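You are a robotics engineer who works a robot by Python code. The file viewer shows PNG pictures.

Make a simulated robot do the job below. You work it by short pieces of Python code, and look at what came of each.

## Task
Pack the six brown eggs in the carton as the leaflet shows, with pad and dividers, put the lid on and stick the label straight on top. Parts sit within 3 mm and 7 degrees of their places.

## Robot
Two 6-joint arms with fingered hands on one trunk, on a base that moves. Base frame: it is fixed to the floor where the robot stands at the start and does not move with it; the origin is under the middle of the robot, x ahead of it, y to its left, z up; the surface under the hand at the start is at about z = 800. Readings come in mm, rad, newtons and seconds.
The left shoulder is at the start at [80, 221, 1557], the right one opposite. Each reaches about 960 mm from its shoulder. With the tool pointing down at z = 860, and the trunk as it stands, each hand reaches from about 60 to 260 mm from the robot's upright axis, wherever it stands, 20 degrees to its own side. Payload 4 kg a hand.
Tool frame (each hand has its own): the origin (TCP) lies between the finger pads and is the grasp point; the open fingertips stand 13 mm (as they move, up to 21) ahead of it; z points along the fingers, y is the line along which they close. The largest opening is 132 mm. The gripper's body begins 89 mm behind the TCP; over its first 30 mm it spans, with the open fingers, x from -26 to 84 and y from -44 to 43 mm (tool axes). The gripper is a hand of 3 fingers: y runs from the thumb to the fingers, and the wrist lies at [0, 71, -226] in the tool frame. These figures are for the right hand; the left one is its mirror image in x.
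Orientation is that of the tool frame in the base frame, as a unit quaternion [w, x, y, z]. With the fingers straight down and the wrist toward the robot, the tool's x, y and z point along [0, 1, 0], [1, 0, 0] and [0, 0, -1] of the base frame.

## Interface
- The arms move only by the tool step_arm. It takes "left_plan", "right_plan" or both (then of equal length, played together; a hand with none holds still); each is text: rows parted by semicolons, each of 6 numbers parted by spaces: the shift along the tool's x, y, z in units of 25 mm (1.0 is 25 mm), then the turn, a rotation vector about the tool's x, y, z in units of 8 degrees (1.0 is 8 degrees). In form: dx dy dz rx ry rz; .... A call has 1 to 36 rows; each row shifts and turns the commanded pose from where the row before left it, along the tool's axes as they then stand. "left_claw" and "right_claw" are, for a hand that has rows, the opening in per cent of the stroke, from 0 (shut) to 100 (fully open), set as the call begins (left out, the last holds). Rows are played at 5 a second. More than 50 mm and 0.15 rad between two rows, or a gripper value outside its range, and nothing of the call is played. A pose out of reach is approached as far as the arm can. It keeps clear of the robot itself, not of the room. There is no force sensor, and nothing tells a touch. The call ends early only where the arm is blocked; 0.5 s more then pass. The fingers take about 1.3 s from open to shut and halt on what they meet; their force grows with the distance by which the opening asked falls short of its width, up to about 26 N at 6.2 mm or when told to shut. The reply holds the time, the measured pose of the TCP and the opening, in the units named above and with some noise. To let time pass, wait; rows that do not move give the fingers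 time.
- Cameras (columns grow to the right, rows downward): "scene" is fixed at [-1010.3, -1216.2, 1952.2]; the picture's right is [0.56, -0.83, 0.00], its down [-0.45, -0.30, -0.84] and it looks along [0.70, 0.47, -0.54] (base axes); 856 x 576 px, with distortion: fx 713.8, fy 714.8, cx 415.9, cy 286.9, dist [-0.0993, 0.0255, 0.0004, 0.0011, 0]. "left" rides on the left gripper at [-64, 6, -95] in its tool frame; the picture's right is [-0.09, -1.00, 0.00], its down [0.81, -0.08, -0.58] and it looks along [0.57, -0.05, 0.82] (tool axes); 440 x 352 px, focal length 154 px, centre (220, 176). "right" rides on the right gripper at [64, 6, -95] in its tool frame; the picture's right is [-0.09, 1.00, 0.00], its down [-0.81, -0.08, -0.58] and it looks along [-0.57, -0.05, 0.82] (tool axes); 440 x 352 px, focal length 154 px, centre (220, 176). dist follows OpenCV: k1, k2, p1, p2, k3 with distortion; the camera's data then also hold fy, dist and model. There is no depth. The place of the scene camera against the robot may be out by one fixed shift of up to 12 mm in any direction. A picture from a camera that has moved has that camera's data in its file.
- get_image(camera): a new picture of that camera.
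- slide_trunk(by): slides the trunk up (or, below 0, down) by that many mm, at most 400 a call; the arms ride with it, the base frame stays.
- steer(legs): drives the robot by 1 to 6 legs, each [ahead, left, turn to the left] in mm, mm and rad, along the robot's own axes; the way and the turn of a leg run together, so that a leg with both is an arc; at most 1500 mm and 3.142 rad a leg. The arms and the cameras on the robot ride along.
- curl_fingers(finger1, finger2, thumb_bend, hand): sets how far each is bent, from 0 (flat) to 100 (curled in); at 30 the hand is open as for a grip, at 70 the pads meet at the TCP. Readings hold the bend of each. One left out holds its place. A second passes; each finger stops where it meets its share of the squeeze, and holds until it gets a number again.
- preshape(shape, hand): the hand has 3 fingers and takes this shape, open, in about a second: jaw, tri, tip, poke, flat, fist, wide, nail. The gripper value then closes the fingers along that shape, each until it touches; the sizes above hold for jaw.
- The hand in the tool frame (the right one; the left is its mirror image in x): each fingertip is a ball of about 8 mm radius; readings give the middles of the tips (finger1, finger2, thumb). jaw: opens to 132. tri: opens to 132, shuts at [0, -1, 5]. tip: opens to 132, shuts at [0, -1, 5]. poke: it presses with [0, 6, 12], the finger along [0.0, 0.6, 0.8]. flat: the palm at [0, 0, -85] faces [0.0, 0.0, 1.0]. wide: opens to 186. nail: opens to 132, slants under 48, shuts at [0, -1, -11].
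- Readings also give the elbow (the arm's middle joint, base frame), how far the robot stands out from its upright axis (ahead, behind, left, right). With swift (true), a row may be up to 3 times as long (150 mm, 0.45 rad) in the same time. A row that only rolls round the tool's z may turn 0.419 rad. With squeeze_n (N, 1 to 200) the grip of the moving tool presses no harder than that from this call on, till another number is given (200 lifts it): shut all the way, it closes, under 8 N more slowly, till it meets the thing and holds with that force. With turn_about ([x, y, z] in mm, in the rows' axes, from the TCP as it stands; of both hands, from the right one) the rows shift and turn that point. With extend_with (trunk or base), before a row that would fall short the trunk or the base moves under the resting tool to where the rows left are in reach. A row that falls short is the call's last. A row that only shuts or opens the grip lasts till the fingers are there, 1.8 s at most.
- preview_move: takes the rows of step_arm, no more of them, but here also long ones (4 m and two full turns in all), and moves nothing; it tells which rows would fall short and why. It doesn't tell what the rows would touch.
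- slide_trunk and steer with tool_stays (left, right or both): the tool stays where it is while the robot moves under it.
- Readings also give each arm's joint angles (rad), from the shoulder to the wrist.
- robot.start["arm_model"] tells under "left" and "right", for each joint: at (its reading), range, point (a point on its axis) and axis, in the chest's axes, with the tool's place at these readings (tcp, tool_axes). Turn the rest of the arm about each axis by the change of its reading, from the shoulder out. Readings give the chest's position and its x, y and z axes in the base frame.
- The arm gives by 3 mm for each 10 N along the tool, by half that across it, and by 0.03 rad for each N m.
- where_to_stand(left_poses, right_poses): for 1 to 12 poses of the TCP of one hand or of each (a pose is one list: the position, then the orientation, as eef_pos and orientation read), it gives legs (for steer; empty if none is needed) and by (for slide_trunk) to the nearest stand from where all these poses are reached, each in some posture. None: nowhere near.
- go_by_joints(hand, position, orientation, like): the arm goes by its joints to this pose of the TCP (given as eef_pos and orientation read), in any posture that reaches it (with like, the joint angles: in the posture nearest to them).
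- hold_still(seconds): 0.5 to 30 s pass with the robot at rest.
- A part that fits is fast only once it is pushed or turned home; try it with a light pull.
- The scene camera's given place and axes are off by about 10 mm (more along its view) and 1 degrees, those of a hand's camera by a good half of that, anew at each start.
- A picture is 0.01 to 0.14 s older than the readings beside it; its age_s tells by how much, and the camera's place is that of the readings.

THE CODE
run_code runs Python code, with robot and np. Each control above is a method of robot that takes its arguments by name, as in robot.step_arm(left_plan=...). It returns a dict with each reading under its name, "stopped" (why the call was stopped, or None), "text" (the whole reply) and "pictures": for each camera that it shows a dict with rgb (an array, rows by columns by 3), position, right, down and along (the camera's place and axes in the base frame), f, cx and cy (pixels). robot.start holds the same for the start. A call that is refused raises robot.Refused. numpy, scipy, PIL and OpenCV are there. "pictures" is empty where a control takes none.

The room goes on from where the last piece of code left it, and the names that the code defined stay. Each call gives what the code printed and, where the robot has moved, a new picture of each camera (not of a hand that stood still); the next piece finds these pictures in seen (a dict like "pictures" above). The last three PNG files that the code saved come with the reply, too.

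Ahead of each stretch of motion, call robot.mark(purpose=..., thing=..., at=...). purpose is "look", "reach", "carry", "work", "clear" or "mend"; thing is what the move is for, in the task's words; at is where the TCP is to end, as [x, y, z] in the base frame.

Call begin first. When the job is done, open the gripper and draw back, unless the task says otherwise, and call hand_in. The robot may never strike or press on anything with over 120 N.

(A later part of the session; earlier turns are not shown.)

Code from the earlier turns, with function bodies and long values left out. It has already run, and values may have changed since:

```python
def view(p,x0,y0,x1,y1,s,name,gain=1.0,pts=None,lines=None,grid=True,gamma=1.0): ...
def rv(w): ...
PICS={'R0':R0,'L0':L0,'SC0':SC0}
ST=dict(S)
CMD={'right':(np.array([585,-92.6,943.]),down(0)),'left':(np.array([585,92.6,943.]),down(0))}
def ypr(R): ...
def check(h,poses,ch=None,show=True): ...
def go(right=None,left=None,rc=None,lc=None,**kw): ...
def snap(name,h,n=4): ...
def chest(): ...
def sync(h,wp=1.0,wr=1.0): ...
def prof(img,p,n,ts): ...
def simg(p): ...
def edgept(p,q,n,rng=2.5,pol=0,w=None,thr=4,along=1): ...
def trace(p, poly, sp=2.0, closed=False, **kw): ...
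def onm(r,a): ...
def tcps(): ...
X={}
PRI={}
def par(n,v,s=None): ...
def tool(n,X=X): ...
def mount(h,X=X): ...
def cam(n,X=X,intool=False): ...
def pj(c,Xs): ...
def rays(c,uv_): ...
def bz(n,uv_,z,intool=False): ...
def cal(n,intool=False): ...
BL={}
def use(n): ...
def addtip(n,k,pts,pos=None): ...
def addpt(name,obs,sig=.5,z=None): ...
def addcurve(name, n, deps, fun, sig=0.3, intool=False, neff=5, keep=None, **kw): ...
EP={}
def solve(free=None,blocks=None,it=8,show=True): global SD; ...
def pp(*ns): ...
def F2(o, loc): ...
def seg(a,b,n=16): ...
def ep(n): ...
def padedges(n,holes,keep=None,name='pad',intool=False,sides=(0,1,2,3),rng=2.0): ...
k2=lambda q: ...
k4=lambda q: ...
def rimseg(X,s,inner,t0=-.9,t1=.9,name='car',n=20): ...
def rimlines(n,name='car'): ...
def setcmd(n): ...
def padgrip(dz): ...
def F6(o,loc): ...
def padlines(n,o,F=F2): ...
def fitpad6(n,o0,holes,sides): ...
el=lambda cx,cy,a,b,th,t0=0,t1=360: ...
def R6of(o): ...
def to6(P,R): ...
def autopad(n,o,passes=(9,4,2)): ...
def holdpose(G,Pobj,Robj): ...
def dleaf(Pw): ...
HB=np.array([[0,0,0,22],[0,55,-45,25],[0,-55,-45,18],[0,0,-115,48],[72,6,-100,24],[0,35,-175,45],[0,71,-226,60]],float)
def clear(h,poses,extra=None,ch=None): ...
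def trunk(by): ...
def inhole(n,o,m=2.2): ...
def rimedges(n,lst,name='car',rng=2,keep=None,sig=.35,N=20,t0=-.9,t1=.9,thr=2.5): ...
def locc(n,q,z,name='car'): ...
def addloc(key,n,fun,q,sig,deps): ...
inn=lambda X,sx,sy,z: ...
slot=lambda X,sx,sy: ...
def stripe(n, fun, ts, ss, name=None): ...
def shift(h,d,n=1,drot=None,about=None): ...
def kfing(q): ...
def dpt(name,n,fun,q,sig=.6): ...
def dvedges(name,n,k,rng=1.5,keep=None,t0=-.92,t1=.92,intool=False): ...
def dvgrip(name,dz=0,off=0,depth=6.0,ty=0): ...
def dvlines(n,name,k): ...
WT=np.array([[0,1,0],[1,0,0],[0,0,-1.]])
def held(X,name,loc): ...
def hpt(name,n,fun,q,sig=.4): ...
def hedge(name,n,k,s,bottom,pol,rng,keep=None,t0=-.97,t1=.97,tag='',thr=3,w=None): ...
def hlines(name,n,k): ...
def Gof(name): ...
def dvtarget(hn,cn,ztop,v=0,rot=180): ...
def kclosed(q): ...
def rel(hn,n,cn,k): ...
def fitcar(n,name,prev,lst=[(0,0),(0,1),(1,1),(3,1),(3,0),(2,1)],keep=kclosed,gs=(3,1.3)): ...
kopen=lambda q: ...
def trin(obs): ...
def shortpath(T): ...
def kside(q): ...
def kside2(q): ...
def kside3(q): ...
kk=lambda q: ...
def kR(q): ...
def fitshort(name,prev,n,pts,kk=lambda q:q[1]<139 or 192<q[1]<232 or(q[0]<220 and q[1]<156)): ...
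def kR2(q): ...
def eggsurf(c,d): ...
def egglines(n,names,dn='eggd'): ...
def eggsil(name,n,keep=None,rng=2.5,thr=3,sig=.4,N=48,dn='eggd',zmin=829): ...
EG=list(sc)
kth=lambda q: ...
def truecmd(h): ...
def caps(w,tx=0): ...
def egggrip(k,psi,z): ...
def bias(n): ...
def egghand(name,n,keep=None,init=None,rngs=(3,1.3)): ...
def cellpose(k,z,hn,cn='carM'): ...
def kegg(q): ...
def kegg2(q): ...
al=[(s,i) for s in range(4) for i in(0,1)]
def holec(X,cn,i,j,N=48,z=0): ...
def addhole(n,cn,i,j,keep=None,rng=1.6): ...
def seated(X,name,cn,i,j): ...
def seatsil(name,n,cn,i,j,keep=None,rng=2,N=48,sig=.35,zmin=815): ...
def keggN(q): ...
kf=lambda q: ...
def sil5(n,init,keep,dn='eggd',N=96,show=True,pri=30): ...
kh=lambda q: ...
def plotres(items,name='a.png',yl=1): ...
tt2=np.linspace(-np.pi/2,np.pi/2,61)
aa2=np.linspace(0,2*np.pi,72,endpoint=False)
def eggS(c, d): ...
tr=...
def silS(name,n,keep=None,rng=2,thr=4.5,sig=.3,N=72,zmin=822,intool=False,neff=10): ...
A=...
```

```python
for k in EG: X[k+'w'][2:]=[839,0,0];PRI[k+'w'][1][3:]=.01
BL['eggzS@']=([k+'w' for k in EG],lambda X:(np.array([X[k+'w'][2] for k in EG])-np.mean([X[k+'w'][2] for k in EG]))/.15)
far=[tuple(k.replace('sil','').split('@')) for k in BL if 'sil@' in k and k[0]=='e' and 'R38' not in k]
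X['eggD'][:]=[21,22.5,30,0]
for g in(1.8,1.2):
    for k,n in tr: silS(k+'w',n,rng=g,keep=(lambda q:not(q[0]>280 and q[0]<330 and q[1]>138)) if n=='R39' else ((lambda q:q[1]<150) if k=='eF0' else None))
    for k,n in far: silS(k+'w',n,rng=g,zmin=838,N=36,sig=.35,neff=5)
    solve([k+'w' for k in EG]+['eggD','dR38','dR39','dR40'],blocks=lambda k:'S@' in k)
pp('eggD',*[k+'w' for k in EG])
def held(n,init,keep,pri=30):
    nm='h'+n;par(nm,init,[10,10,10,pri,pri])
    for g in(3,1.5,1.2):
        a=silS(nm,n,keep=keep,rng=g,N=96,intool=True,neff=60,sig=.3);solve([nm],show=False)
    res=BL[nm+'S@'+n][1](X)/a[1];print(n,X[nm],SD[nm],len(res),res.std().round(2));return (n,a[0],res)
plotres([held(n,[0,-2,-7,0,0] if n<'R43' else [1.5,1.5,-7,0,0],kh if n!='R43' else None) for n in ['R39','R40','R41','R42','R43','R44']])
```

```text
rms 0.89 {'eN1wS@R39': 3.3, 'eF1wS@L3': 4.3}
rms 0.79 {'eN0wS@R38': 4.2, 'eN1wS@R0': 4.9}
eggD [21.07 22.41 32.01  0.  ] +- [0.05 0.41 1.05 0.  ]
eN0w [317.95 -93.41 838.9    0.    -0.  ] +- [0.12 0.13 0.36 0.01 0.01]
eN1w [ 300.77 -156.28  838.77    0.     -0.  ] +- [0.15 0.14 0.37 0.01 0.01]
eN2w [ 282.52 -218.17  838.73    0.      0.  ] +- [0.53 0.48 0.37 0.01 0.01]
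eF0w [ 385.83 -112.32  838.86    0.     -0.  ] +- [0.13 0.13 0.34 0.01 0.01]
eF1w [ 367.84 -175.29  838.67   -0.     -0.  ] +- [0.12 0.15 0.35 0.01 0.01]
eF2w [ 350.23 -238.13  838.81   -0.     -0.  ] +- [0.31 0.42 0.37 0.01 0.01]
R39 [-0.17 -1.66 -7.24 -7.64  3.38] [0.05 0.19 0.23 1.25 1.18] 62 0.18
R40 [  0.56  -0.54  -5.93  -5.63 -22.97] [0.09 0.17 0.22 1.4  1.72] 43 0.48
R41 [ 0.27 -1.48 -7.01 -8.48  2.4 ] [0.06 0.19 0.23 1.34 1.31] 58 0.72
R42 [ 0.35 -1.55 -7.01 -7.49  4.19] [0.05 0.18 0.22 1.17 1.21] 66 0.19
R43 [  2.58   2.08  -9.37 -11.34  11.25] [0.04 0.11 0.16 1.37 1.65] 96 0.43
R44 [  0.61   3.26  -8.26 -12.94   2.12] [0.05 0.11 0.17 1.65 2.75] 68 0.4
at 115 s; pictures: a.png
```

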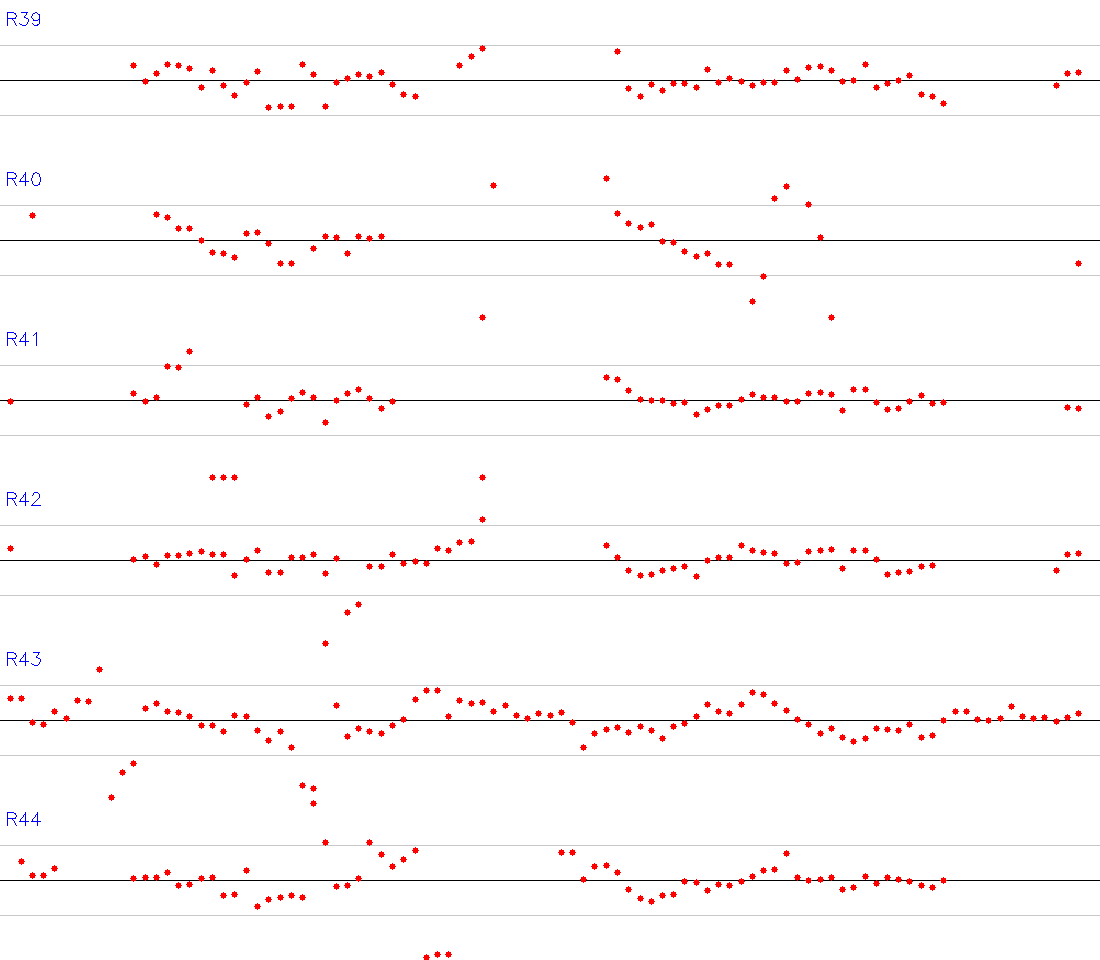

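```python
def cost(pred):
    return sum(np.sum(4*np.log1p((f(X)/2)**2)) for k,(d,f) in BL.items() if pred(k))
save={k:X[k].copy() for k in X}
pred=lambda k:'S@' in k and (k[0]=='e' or k in('hR39S@R39','hR42S@R42'))
fr=[k+'w' for k in EG]+['eggD','dR38','dR39','dR40','hR39','hR42']
PRI['eggD'][1][3]=.3
solve(fr,blocks=pred);print('free',cost(pred));pp('eggD','hR39','hR42','eF1w')
for n in('hR39','hR42'): PRI[n][1][3]=.01;X[n][3]=0
solve(fr,blocks=pred);print('upright',cost(pred));pp('eggD','hR39','hR42','eF1w')
for n in('hR39','hR42'): PRI[n][1][3]=30
PRI['eggD'][1][3]=.001
for k in save: X[k][:]=save[k]
# hole of the tray under the first egg
par('trh',[385.8,-112.3,819.5,16.5],[3,3,.7,2])
def trh(X):
    a=np.linspace(0,2*np.pi,48,endpoint=False);h=X['trh'];return np.c_[h[0]+h[3]*np.cos(a),h[1]+h[3]*np.sin(a),h[2]+0*a]
for g in(3,1.3):
    addcurve('trh','R40',['trh'],trh,rng=g,keep=lambda q:q[1]<134,along=0);solve(['trh'],show=False)
pp('trh')
view(PICS['R40'],190,95,250,150,14,'a.png',gain=1.5,lines=[pj(cam('R40'),trh(X))])
```

```text
rms 0.78 {'eN0wS@R38': 4.2, 'eN1wS@R0': 4.9}
free 248.74498825613983
eggD [21.08 22.73 25.68  0.2 ] +- [0.05 0.36 2.79 0.1 ]
hR39 [-0.19 -1.79 -7.54 -7.56  3.22] +- [0.06 0.25 0.41 1.64 1.18]
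hR42 [ 0.33 -1.66 -7.28 -7.54  4.31] +- [0.05 0.24 0.39 1.58 1.17]
eF1w [ 367.83 -175.32  838.43   -0.     -0.  ] +- [0.12 0.15 0.32 0.01 0.01]
rms 0.77 {'eN0wS@R38': 4.2, 'eN1wS@R0': 5.0}
upright 242.94143766282335
eggD [20.96 21.15 19.1   0.49] +- [0.06 0.44 0.81 0.03]
hR39 [-0.14 -2.63 -7.48 -0.    3.85] +- [0.07 0.17 0.39 0.01 1.2 ]
hR42 [ 0.42 -2.48 -7.19 -0.    5.55] +- [0.07 0.17 0.39 0.01 1.19]
eF1w [ 367.83 -175.21  839.62   -0.     -0.  ] +- [0.12 0.15 0.38 0.01 0.01]
trh [ 389.06 -110.52  819.56   17.05] +- [0.29 0.28 0.7  0.2 ]
at 115 s; pictures: a.png
```

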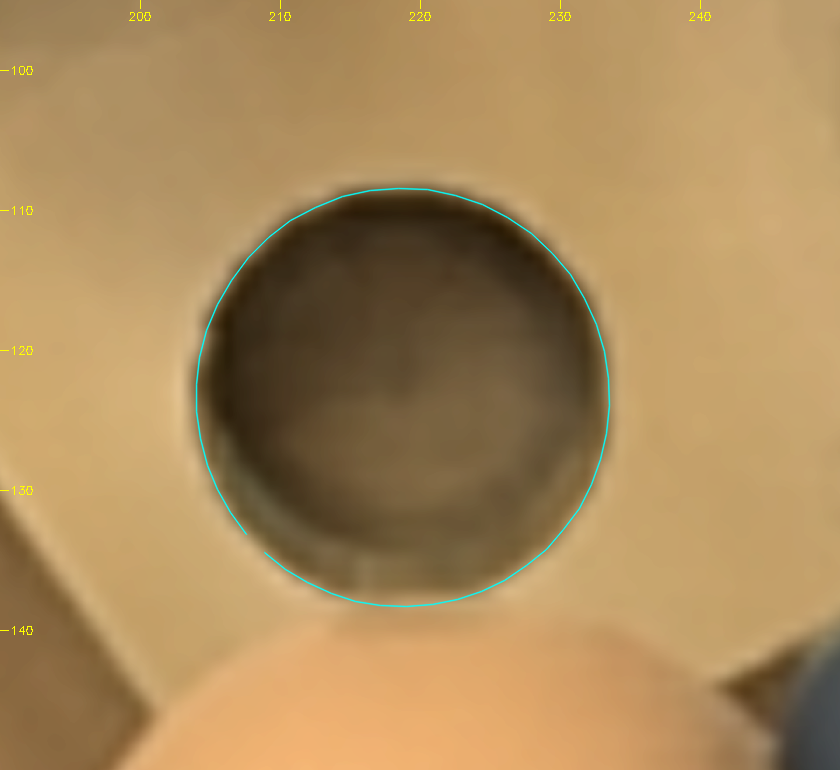

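```python
for k in EG: PRI[k+'w'][1][3:]=15;X[k+'w'][3:]=[3.6,-7.5]
BL['eggtS@']=([k+'w' for k in EG],lambda X:((np.array([X[k+'w'][3:] for k in EG])-np.mean([X[k+'w'][3:] for k in EG],0))/1.5).ravel())
X['eggD'][:]=[21,24,30,0];PRI['eggD'][1][3]=.1
for g in(1.8,1.2):
    A={}
    for k,n in tr: A[k,n]=silS(k+'w',n,rng=g,keep=(lambda q:not(q[0]>280 and q[0]<330 and q[1]>138)) if n=='R39' else ((lambda q:q[1]<150) if k=='eF0' else None))
    for k,n in far: silS(k+'w',n,rng=g,zmin=836,N=36,sig=.35,neff=5)
    solve(fr,blocks=pred)
print(cost(pred));pp('eggD',*[k+'w' for k in EG],'hR39','hR42')
plotres([(k+n,A[k,n][0],BL[k+'wS@'+n][1](X)/A[k,n][1]) for k,n in tr])
plotres([held(n,X['h'+n],kh if n!='R43' else None) for n in ['R39','R41','R42','R43','R44']],'b.png')
```

```text
rms 0.71 {'eN1wS@R0': 5.0}
rms 0.62 {'eN1wS@R1': 2.6, 'eF0wS@L3': 2.4, 'eF1wS@L3': 2.0}
212.66548583264984
eggD [21.06 22.83 28.39  0.05] +- [0.05 0.36 1.83 0.08]
eN0w [318.17 -93.32 838.43   1.83  -5.85] +- [0.12 0.13 0.33 1.39 1.33]
eN1w [ 300.45 -156.2   838.38    5.74   -6.2 ] +- [0.17 0.15 0.35 1.13 1.74]
eN2w [ 282.79 -218.15  838.35    2.49   -5.78] +- [0.54 0.49 0.35 1.98 2.12]
eF0w [ 385.8  -112.4   838.42    1.92   -6.17] +- [0.13 0.13 0.32 1.79 1.93]
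eF1w [ 368.08 -175.1   838.41    1.52   -5.51] +- [0.13 0.16 0.33 1.62 1.86]
eF2w [ 350.42 -238.11  838.44    2.37   -5.81] +- [0.32 0.43 0.35 1.98 2.12]
hR39 [-0.18 -1.65 -7.45 -6.84  3.32] +- [0.05 0.23 0.4  1.77 1.25]
hR42 [ 0.33 -1.5  -7.17 -6.95  4.2 ] +- [0.05 0.23 0.38 1.75 1.28]
R39 [-0.17 -1.67 -7.48 -7.    3.92] [0.05 0.18 0.24 1.38 1.28] 63 0.16
R41 [ 0.27 -1.54 -7.27 -7.19  2.88] [0.06 0.2  0.26 1.53 1.47] 57 2.13
R42 [ 0.33 -1.49 -7.16 -7.02  4.14] [0.05 0.18 0.23 1.36 1.25] 66 0.18
R43 [  2.52   2.12  -9.51 -11.36  11.44] [0.04 0.11 0.16 1.53 1.76] 94 0.38
R44 [  0.62   3.3   -8.36 -13.79   3.21] [0.05 0.13 0.21 2.11 2.32] 67 0.33
at 115 s; pictures: a.png, b.png
```

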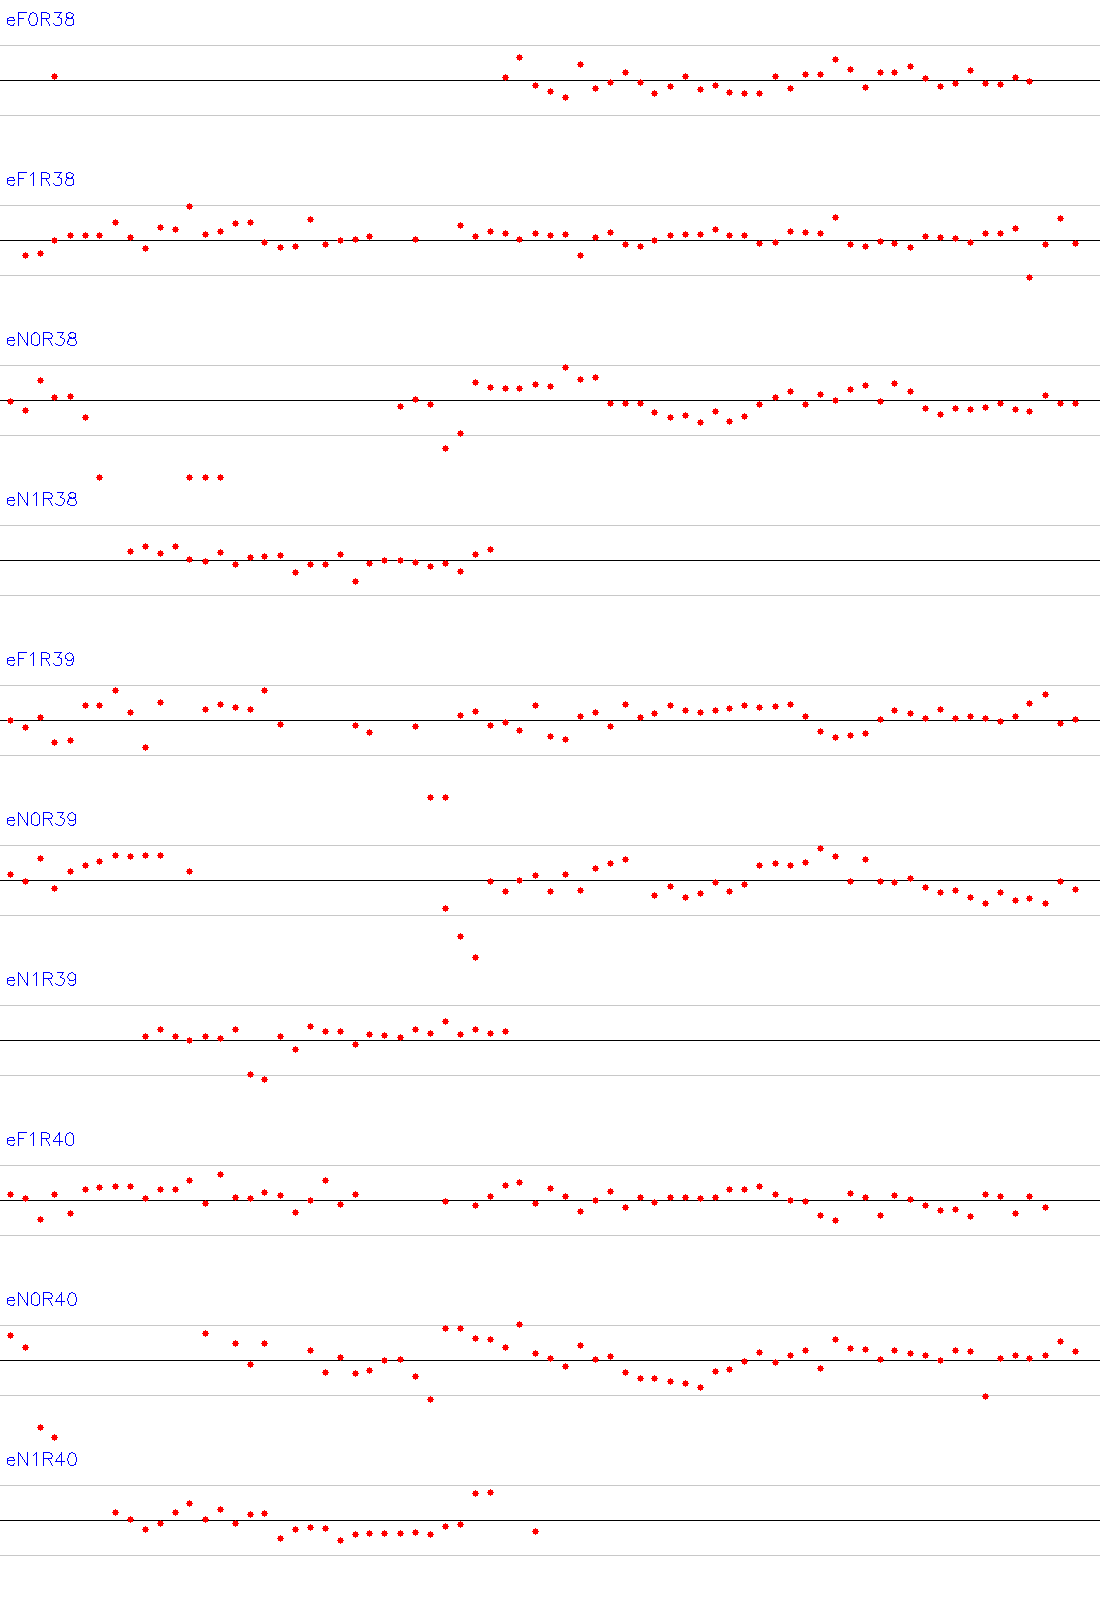

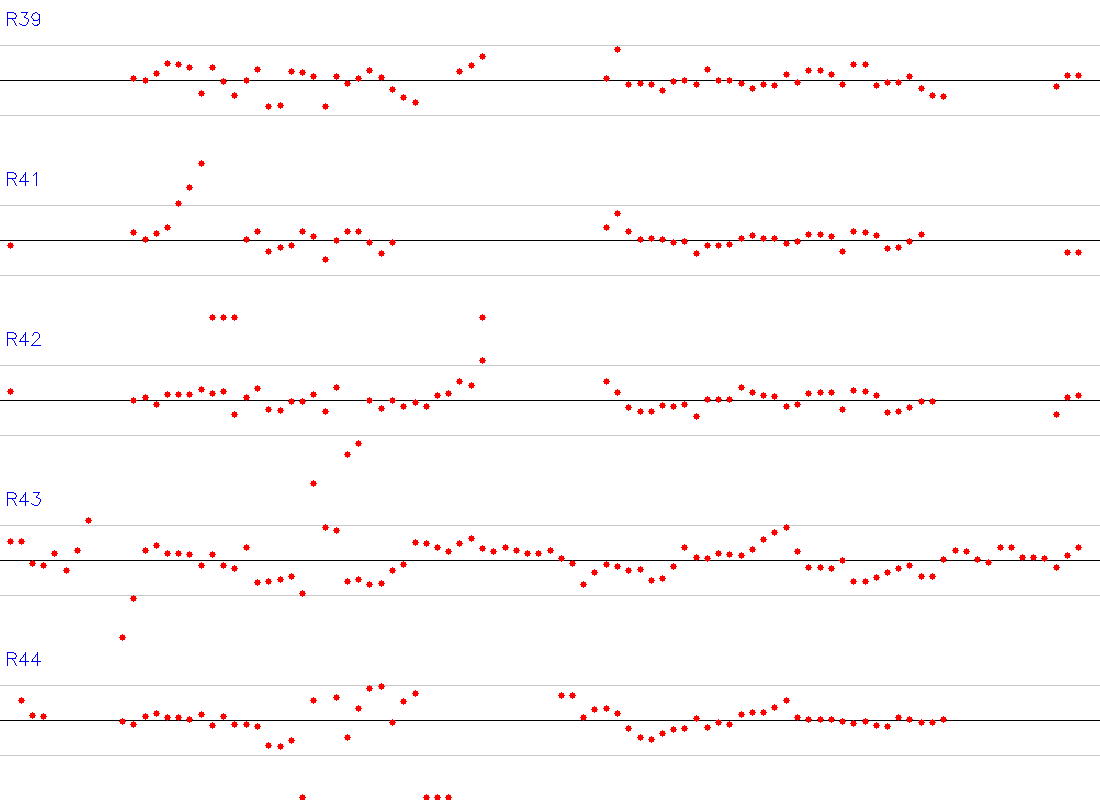

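```python
P,R=tool('R44');h=X['hR44']
def eggworld(n,h):
    P,R=tool(n);A=R@WT;return P+A@h[:3],A@rv([np.radians(h[3]),np.radians(h[4]),0])@np.array([0,0,1.])
ec,ea=eggworld('R44',np.r_[h[:3],-12.5,4]);print(ec,ea,holec(X,'carQ',1,-1).mean(0),bias('R44'))
def upr(ea): 
    w=np.cross(ea,[0,0,1.]);return w/np.linalg.norm(w)*np.degrees(np.arcsin(np.linalg.norm(w)))
w=upr(ea);print(w)
for f in(1,.5,-.5,-1):
    p=shift('right',[0,0,3],3,drot=w*f,about=ec);print(f);clear('right',p);check('right',p)
print(HB)
```

```text
[684.62 -99.64 835.72] [-0.16 -0.16  0.97] [686.73 -96.98 809.12] [1.2  0.24 0.59]
[-9.14  9.5   0.  ]
1
leaflet gap [35, 42, 52] wall gap 6.0
right 3 0.94/3 0.85/3 0.72/3 [-0.72  0.51  0.    0.76 -0.69 -1.13 -2.01]
0.5
leaflet gap [33, 36, 39] wall gap 9.0
right 3 0.97/5 0.95/5 0.91/3 [-0.7   0.4   0.    0.94 -0.66 -1.08 -2.  ]
-0.5
leaflet gap [26, 20, 14] wall gap 13.0
right 3 1.02/5 1.05/5 1.06/6 [-0.67  0.23  0.    1.17 -0.63 -0.93 -1.94]
-1
leaflet gap [20, 8, -1] wall gap 15.0
right 3 1.05/5 1.08/6 1.11/6 [-0.65  0.16  0.    1.24 -0.62 -0.83 -1.89]
[[   0.    0.    0.   22.]
 [   0.   55.  -45.   25.]
 [   0.  -55.  -45.   18.]
 [   0.    0. -115.   48.]
 [  72.    6. -100.   24.]
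 [   0.   35. -175.   45.]
 [   0.   71. -226.   60.]]
at 115 s; pictures: none, as the robot has not moved
```

```python
r=go(right=[CMD['right']],rc=0,squeeze_n=4)
snap('R45','right',8);use('R45');print(ST['right_fingertips'])
kh2=lambda q: not((q[0]>244 and 140<q[1]<162) or (q[0]>245 and 168<q[1]<189) or (q[0]<199 and 158<q[1]<182) or (q[0]<217 and q[1]>180))
plotres([held('R45',X['hR44'],kh2),held('R44',X['hR44'],kh2)],'b.png')
fitcar('R45','carR','carQ',lst=al,keep=keggN)
ec,ea=eggworld('R45',X['hR45']);print(ec,ea,holec(X,'carR',1,-1).mean(0),bias('R45'))
view(PICS['R45'],160,100,300,230,8,'a.png',gain=1.5,lines=rimlines('R45','carR'),pts=EP['hR45S@R45'])
```

```text
right t 115.6 meas [687.4 -96.6 843.3] [151.85   0.16  -0.04] | meas-cmd [ 1.89  0.67 -0.19] [-0.04 -0.16 -0.22] | w 32.9 bend [59.0, 60.0, 60.0] q [-0.691, 0.3, 0.0, 1.084, -0.646, -1.021, -1.972] chest [170.2, -31.4, 1517.5] stopped None
[[12.1, 25.5, 4.8], [-11.7, 23.7, 4.7], [0.2, -25.4, 4.2]]
R45 [  0.98   3.53  -7.86 -14.31  -5.25] [0.07 0.1  0.19 2.14 3.21] 52 0.15
R44 [  0.56   3.33  -8.11 -12.82  -1.92] [0.07 0.13 0.21 2.15 2.97] 52 0.26
rms 0.28 {}
carR [668.19 -45.96 829.3   -5.96] +- [0.56 0.56 0.05 0.11]
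dR45 [-0.   -0.    0.12 -0.07  0.04  0.  ] +- [0.55 0.55 0.15 0.84 0.89 0.9 ]
[684.17 -99.65 835.98] [-0.04 -0.26  0.96] [686.77 -96.99 809.12] [1.18 0.26 0.36]
at 116 s; pictures: scene, right, b.png, a.png
```

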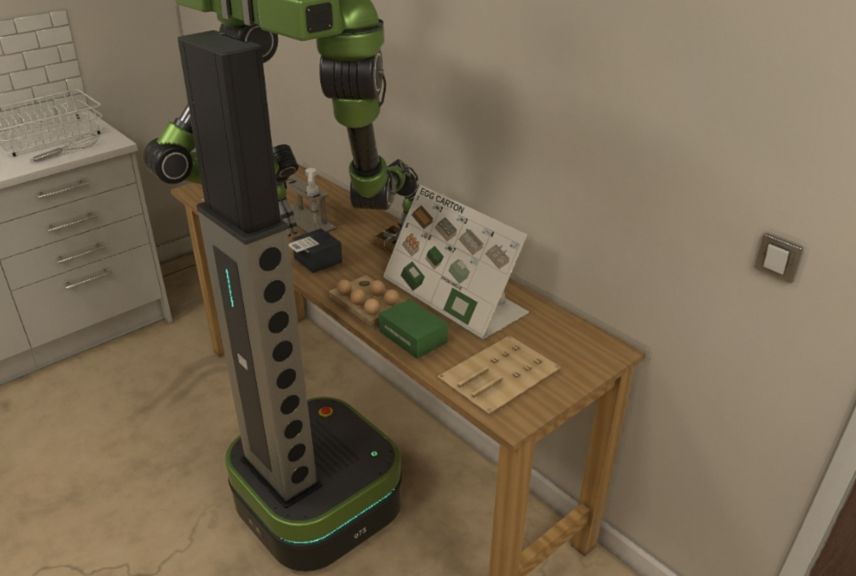

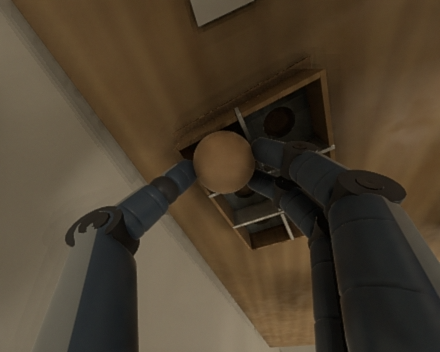

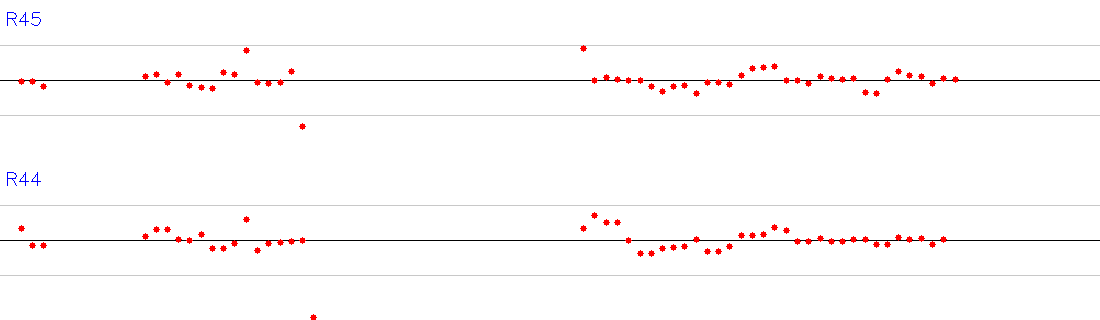

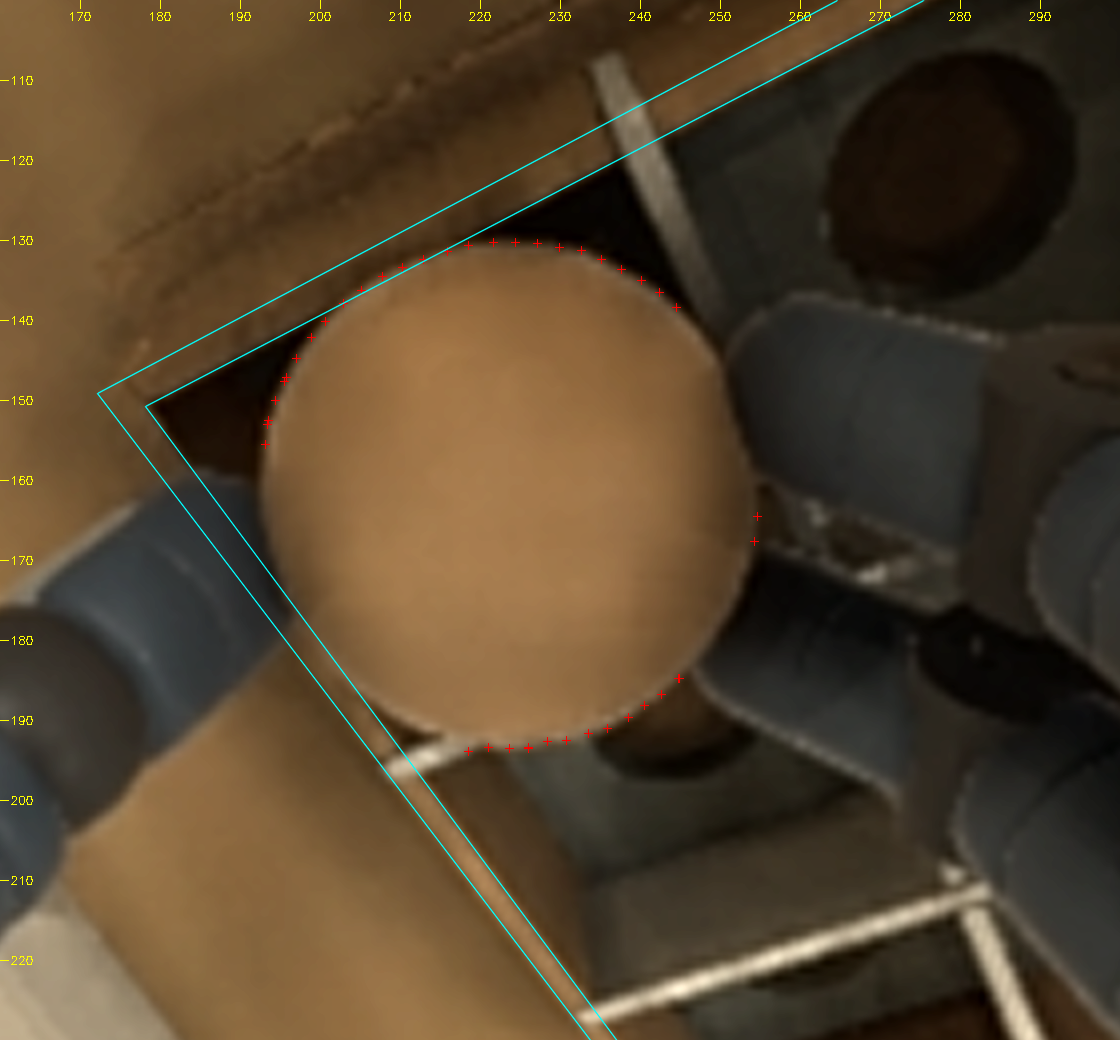

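```python
X['hA']=np.array([.95,3.5,-7.9,-13,1.5])
ec,ea=eggworld('R45',X['hA']);w=upr(ea);hc=holec(X,'carR',1,-1).mean(0);b=bias('R45')
d=np.r_[hc[:2]-ec[:2],5.5]
p=shift('right',d,3,drot=w,about=ec-b)
p[0]=(p[0][0]+[0,0,1.5],p[0][1]);p[1]=(p[1][0]+[0,0,1],p[1][1])
tips=np.array([[12,25.3,4.9],[-12,23.7,4.8],[0,-25.4,3.9]])
for q,Rr in p: print((q+b+tips@Rr.T)[:,2]-[7.9,7.9,8.6]-829.3)
clear('right',p)
r=go(right=p)
snap('R46','right',8);use('R46')
view(PICS['R46'],140,40,380,280,4.5,'a.png',gain=1.5,lines=rimlines('R46','carR'))
```

```text
[5.94 4.21 4.86]
[8.12 4.56 5.65]
[9.76 4.41 5.92]
leaflet gap [38, 48, 60] wall gap 6.0
right t 116.7 meas [688.3 -93.  847.6] [151.8   -1.8   12.84] | meas-cmd [-0.75  0.22 -0.37] [ 0.27  0.09 -0.09] | w 32.9 bend [59.0, 60.0, 60.0] q [-0.744, 0.483, 0.0, 0.801, -0.733, -1.145, -1.979] chest [171.1, -30.1, 1516.8] stopped None
at 117 s; pictures: scene, right, a.png
```

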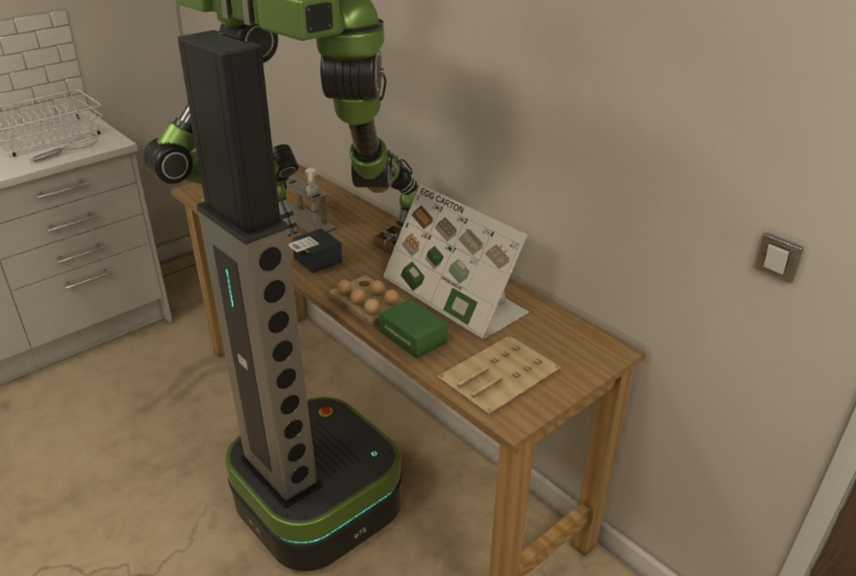

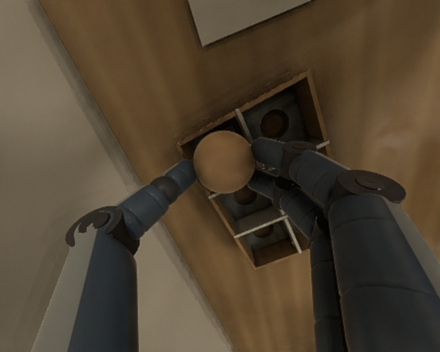

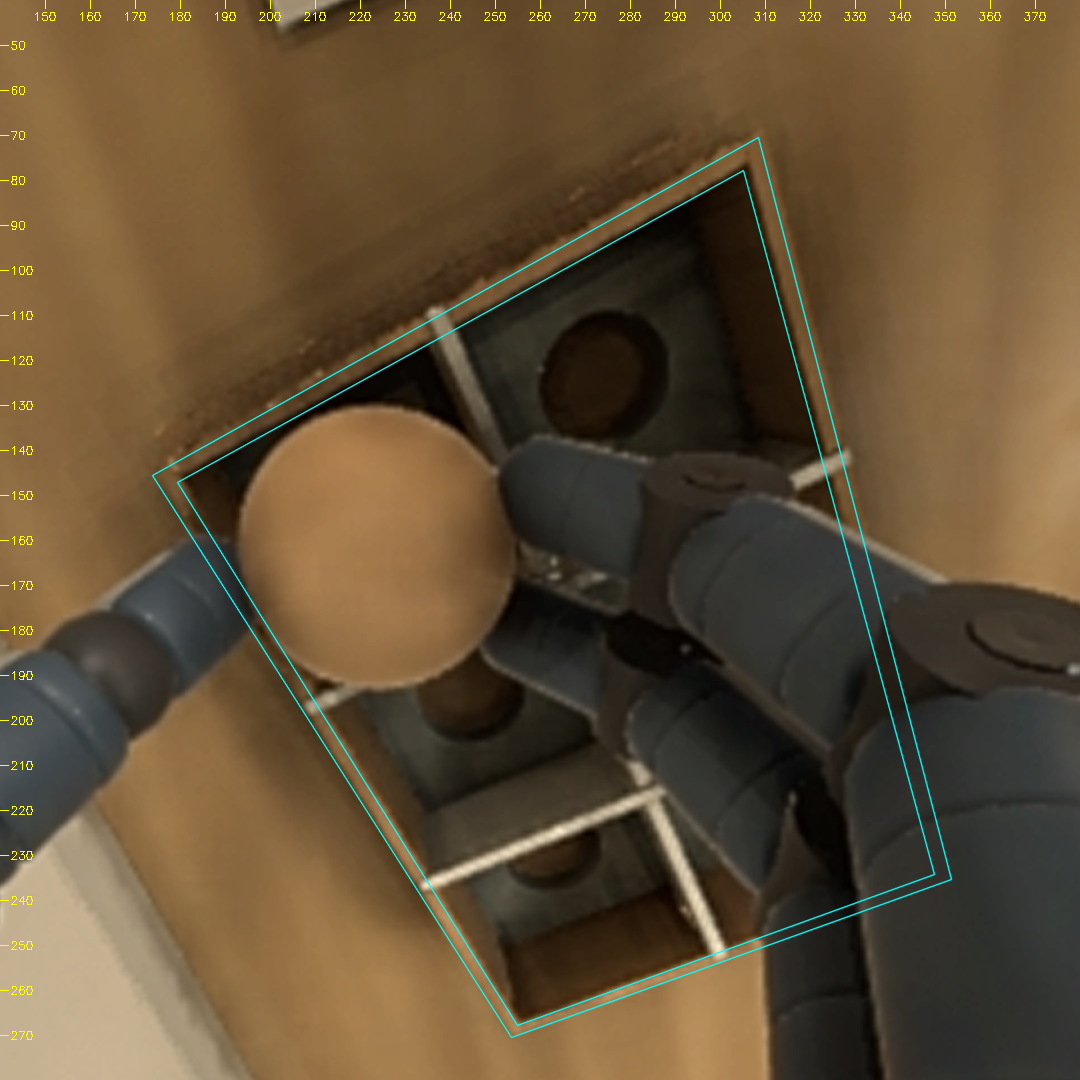

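```python
def kE(q):
    x,y=q
    if np.hypot(x-224,y-163)<37: return False
    if x<199 and y>156 and y<200: return False
    if x>243 and y>131+max(0,(x-260))*.25 and y<196+(x-270)*1.0+18 and not (x>315 and y<152): return False
    if x>303 and y>152: return False
    return True
fitcar('R46','carS','carR',lst=al,keep=kE)
addhole('R46','carS',-1,-1,keep=lambda q:q[1]<135);addhole('R46','carS',1,0,keep=lambda q:q[1]>194);addhole('R46','carS',1,1,keep=lambda q:q[1]>232-(q[0]-262)*.4)
solve(['padc','hol'],show=False);pp('padc','hol')
plotres([held('R46',X['hA'],kh2)],'b.png')
hc=holec(X,'carS',1,-1).mean(0)
for h in (X['hA'],X['hR46']):
    ec,ea=eggworld('R46',h);print(ec,ea,hc,bias('R46'))
```

```text
rms 0.41 {}
carS [667.3  -46.71 829.3   -6.05] +- [0.56 0.56 0.05 0.1 ]
dR46 [-0.    0.   -0.11 -0.12  0.11  0.  ] +- [0.55 0.55 0.13 0.84 0.89 0.9 ]
padc [ -0.5   -0.44 808.95  -0.  ] +- [0.08 0.29 0.42 0.11]
hol [24.23 48.27 11.76] +- [0.1  0.15 0.06]
R46 [  0.97   3.41  -8.51 -11.29   8.19] [0.06 0.15 0.26 1.72 2.24] 53 0.11
[685.65 -97.25 840.19] [ 0.   -0.01  1.  ] [685.77 -97.65 808.95] [ 0.08 -0.04 -0.89]
[685.59 -97.28 839.58] [-0.08  0.07  0.99] [685.77 -97.65 808.95] [ 0.08 -0.04 -0.89]
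at 117 s; pictures: b.png
```

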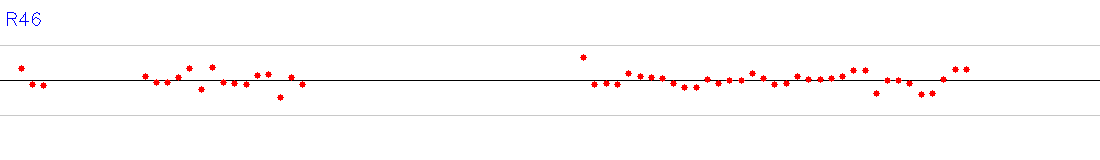

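```python
X['hA']=np.array([.96,3.45,-8.2,-11.8,6.5])
ec,ea=eggworld('R46',X['hA']);w=upr(ea);b=bias('R46')
p=shift('right',np.r_[hc[:2]-ec[:2],0],1,drot=w,about=ec-b)
cl=(p[0][0]+b+tips@p[0][1].T)[:,2]-[7.9,7.9,8.6]-829.3;print(cl,w,ec)
dz=-(cl.min()-.2)
p=shift('right',np.r_[hc[:2]-ec[:2],dz],3,drot=w,about=ec-b);print(ec[2]+dz)
clear('right',p)
r=go(right=p)
snap('R47','right',8);use('R47')
fitcar('R47','carT','carS',lst=al,keep=kE)
plotres([held('R47',X['hA'],kh2)],'b.png')
hc=holec(X,'carT',1,-1).mean(0)
for h in (X['hA'],X['hR47']):
    ec,ea=eggworld('R47',h);print(ec,ea,hc,bias('R47'))
view(PICS['R47'],140,40,380,280,4.5,'a.png',gain=1.5,lines=rimlines('R47','carT'))
```

```text
[10.31  5.25  2.61] [ 3.03  3.61 -0.  ] [685.62 -97.26 839.89]
837.4767690889191
leaflet gap [56, 53, 50] wall gap 3.0
right t 117.6 meas [690.  -94.5 846.3] [151.82  -6.16  12.27] | meas-cmd [ 0.35 -0.51  0.78] [-0.21  0.05 -0.12] | w 32.9 bend [59.0, 60.0, 60.0] q [-0.71, 0.517, 0.0, 0.756, -0.653, -1.131, -2.037] chest [171.1, -31.0, 1517.9] stopped None
rms 1.77 {'carTrim30@R47': 13.9}
carT [667.01 -46.42 829.3   -6.04] +- [0.56 0.56 0.05 0.11]
dR47 [-0.    0.   -0.34 -0.3   0.11 -0.  ] +- [0.55 0.55 0.13 0.84 0.88 0.9 ]
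R47 [  0.95   3.41  -8.5  -11.56   8.55] [0.07 0.14 0.26 1.81 2.59] 50 0.26
[686.17 -97.99 838.49] [-0.    0.01  1.  ] [685.48 -97.36 808.95] [ 0.47 -0.31  0.1 ]
[686.15 -98.   838.18] [-0.03  0.03  1.  ] [685.48 -97.36 808.95] [ 0.47 -0.31  0.1 ]
at 118 s; pictures: scene, right, b.png, a.png
```

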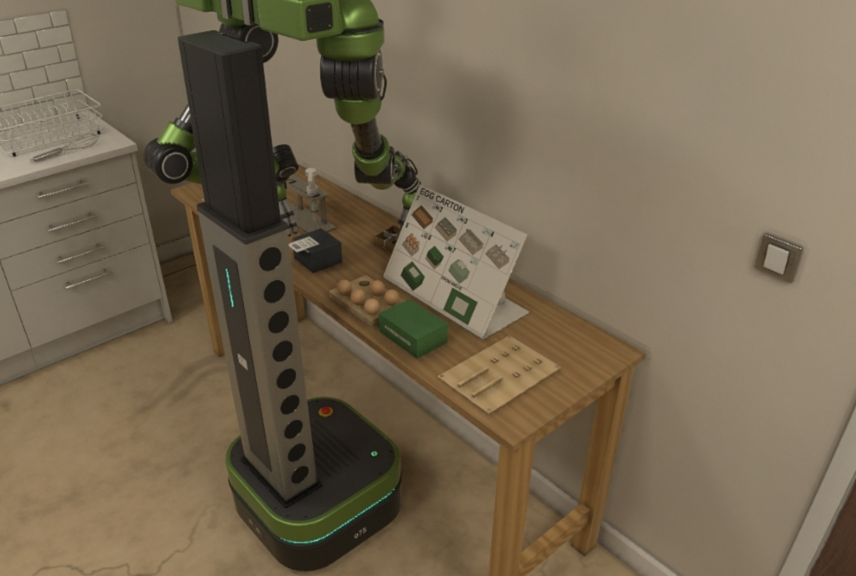

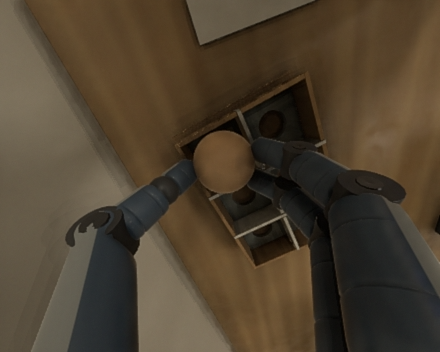

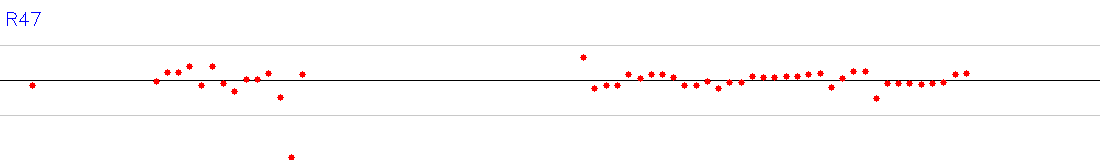

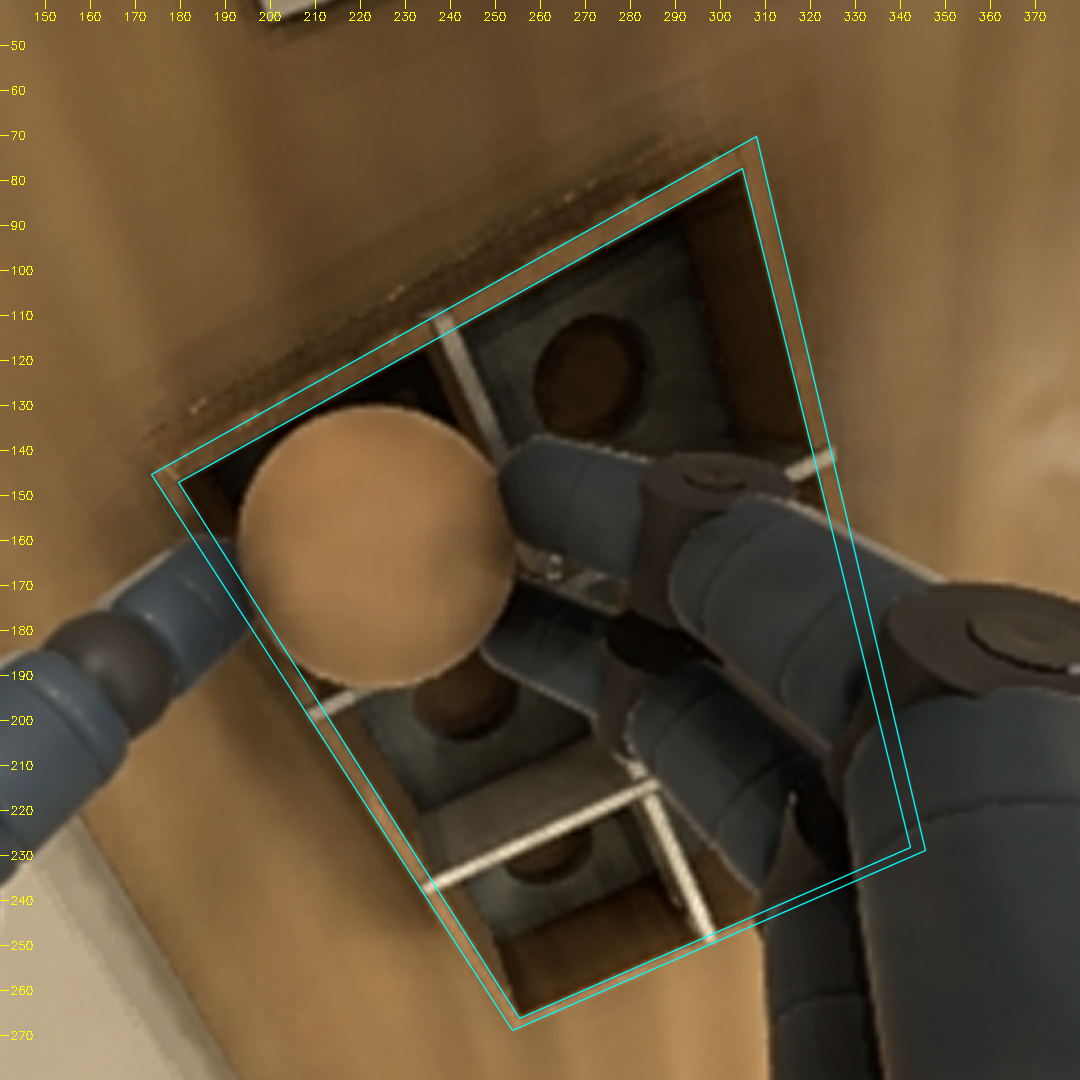

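```python
r=go(right=shift('right',[-1.1,.9,-1.1],1))
snap('R48','right',6);use('R48');fitcar('R48','carU','carT',lst=al,keep=kE)
hc=holec(X,'carU',1,-1).mean(0);ec,ea=eggworld('R48',X['hR47']);print('before',ec-hc,ea)
robot.mark(purpose='clear',thing='egg',at=[686,-97,905])
r=go(right=[CMD['right']]*4,rc=35)
snap('R49','right',8);use('R49');fitcar('R49','carV','carU',lst=al,keep=kE)
plotres([held('R49',X['hA'],None)],'b.png')
hc=holec(X,'carV',1,-1).mean(0);ec,ea=eggworld('R49',X['hR49']);print('after',ec-hc,ea)
view(PICS['R49'],160,100,300,230,8,'a.png',gain=1.5,lines=rimlines('R49','carV'),pts=EP['hR49S@R49'])
```

```text
right t 118.0 meas [690.2 -93.6 845.3] [151.84  -6.    12.23] | meas-cmd [ 1.65 -0.51  0.88] [-0.25 -0.1  -0.1 ] | w 33.4 bend [59.0, 60.0, 60.0] q [-0.712, 0.517, 0.0, 0.754, -0.653, -1.129, -2.033] chest [171.0, -30.8, 1517.9] stopped None
rms 0.48 {}
carU [667.   -46.58 829.29  -6.04] +- [0.56 0.56 0.05 0.11]
dR48 [-0.   -0.    0.85  0.08  0.15  0.  ] +- [0.55 0.55 0.13 0.83 0.89 0.9 ]
before [ 0.44  0.09 29.43] [-0.03  0.03  1.  ]
right t 119.7 meas [688.5 -93.9 846.1] [151.82  -6.16  12.27] | meas-cmd [-0.05 -0.81  1.68] [-0.21  0.05 -0.12] | w 46.4 bend [56.0, 56.0, 55.0] q [-0.714, 0.515, 0.0, 0.757, -0.653, -1.131, -2.033] chest [171.0, -30.8, 1517.9] stopped None
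rms 0.42 {}
carV [666.74 -46.5  829.3   -6.09] +- [0.56 0.56 0.05 0.1 ]
dR49 [-0.    0.   -0.21 -0.28  0.19  0.  ] +- [0.55 0.55 0.13 0.83 0.89 0.9 ]
R49 [ 1.71  6.76 -7.52  3.19 -9.16] [0.07 0.14 0.23 1.05 1.26] 59 1.66
after [-2.52 -1.85 30.33] [0.35 0.11 0.93]
at 120 s; pictures: scene, right, b.png, a.png
```

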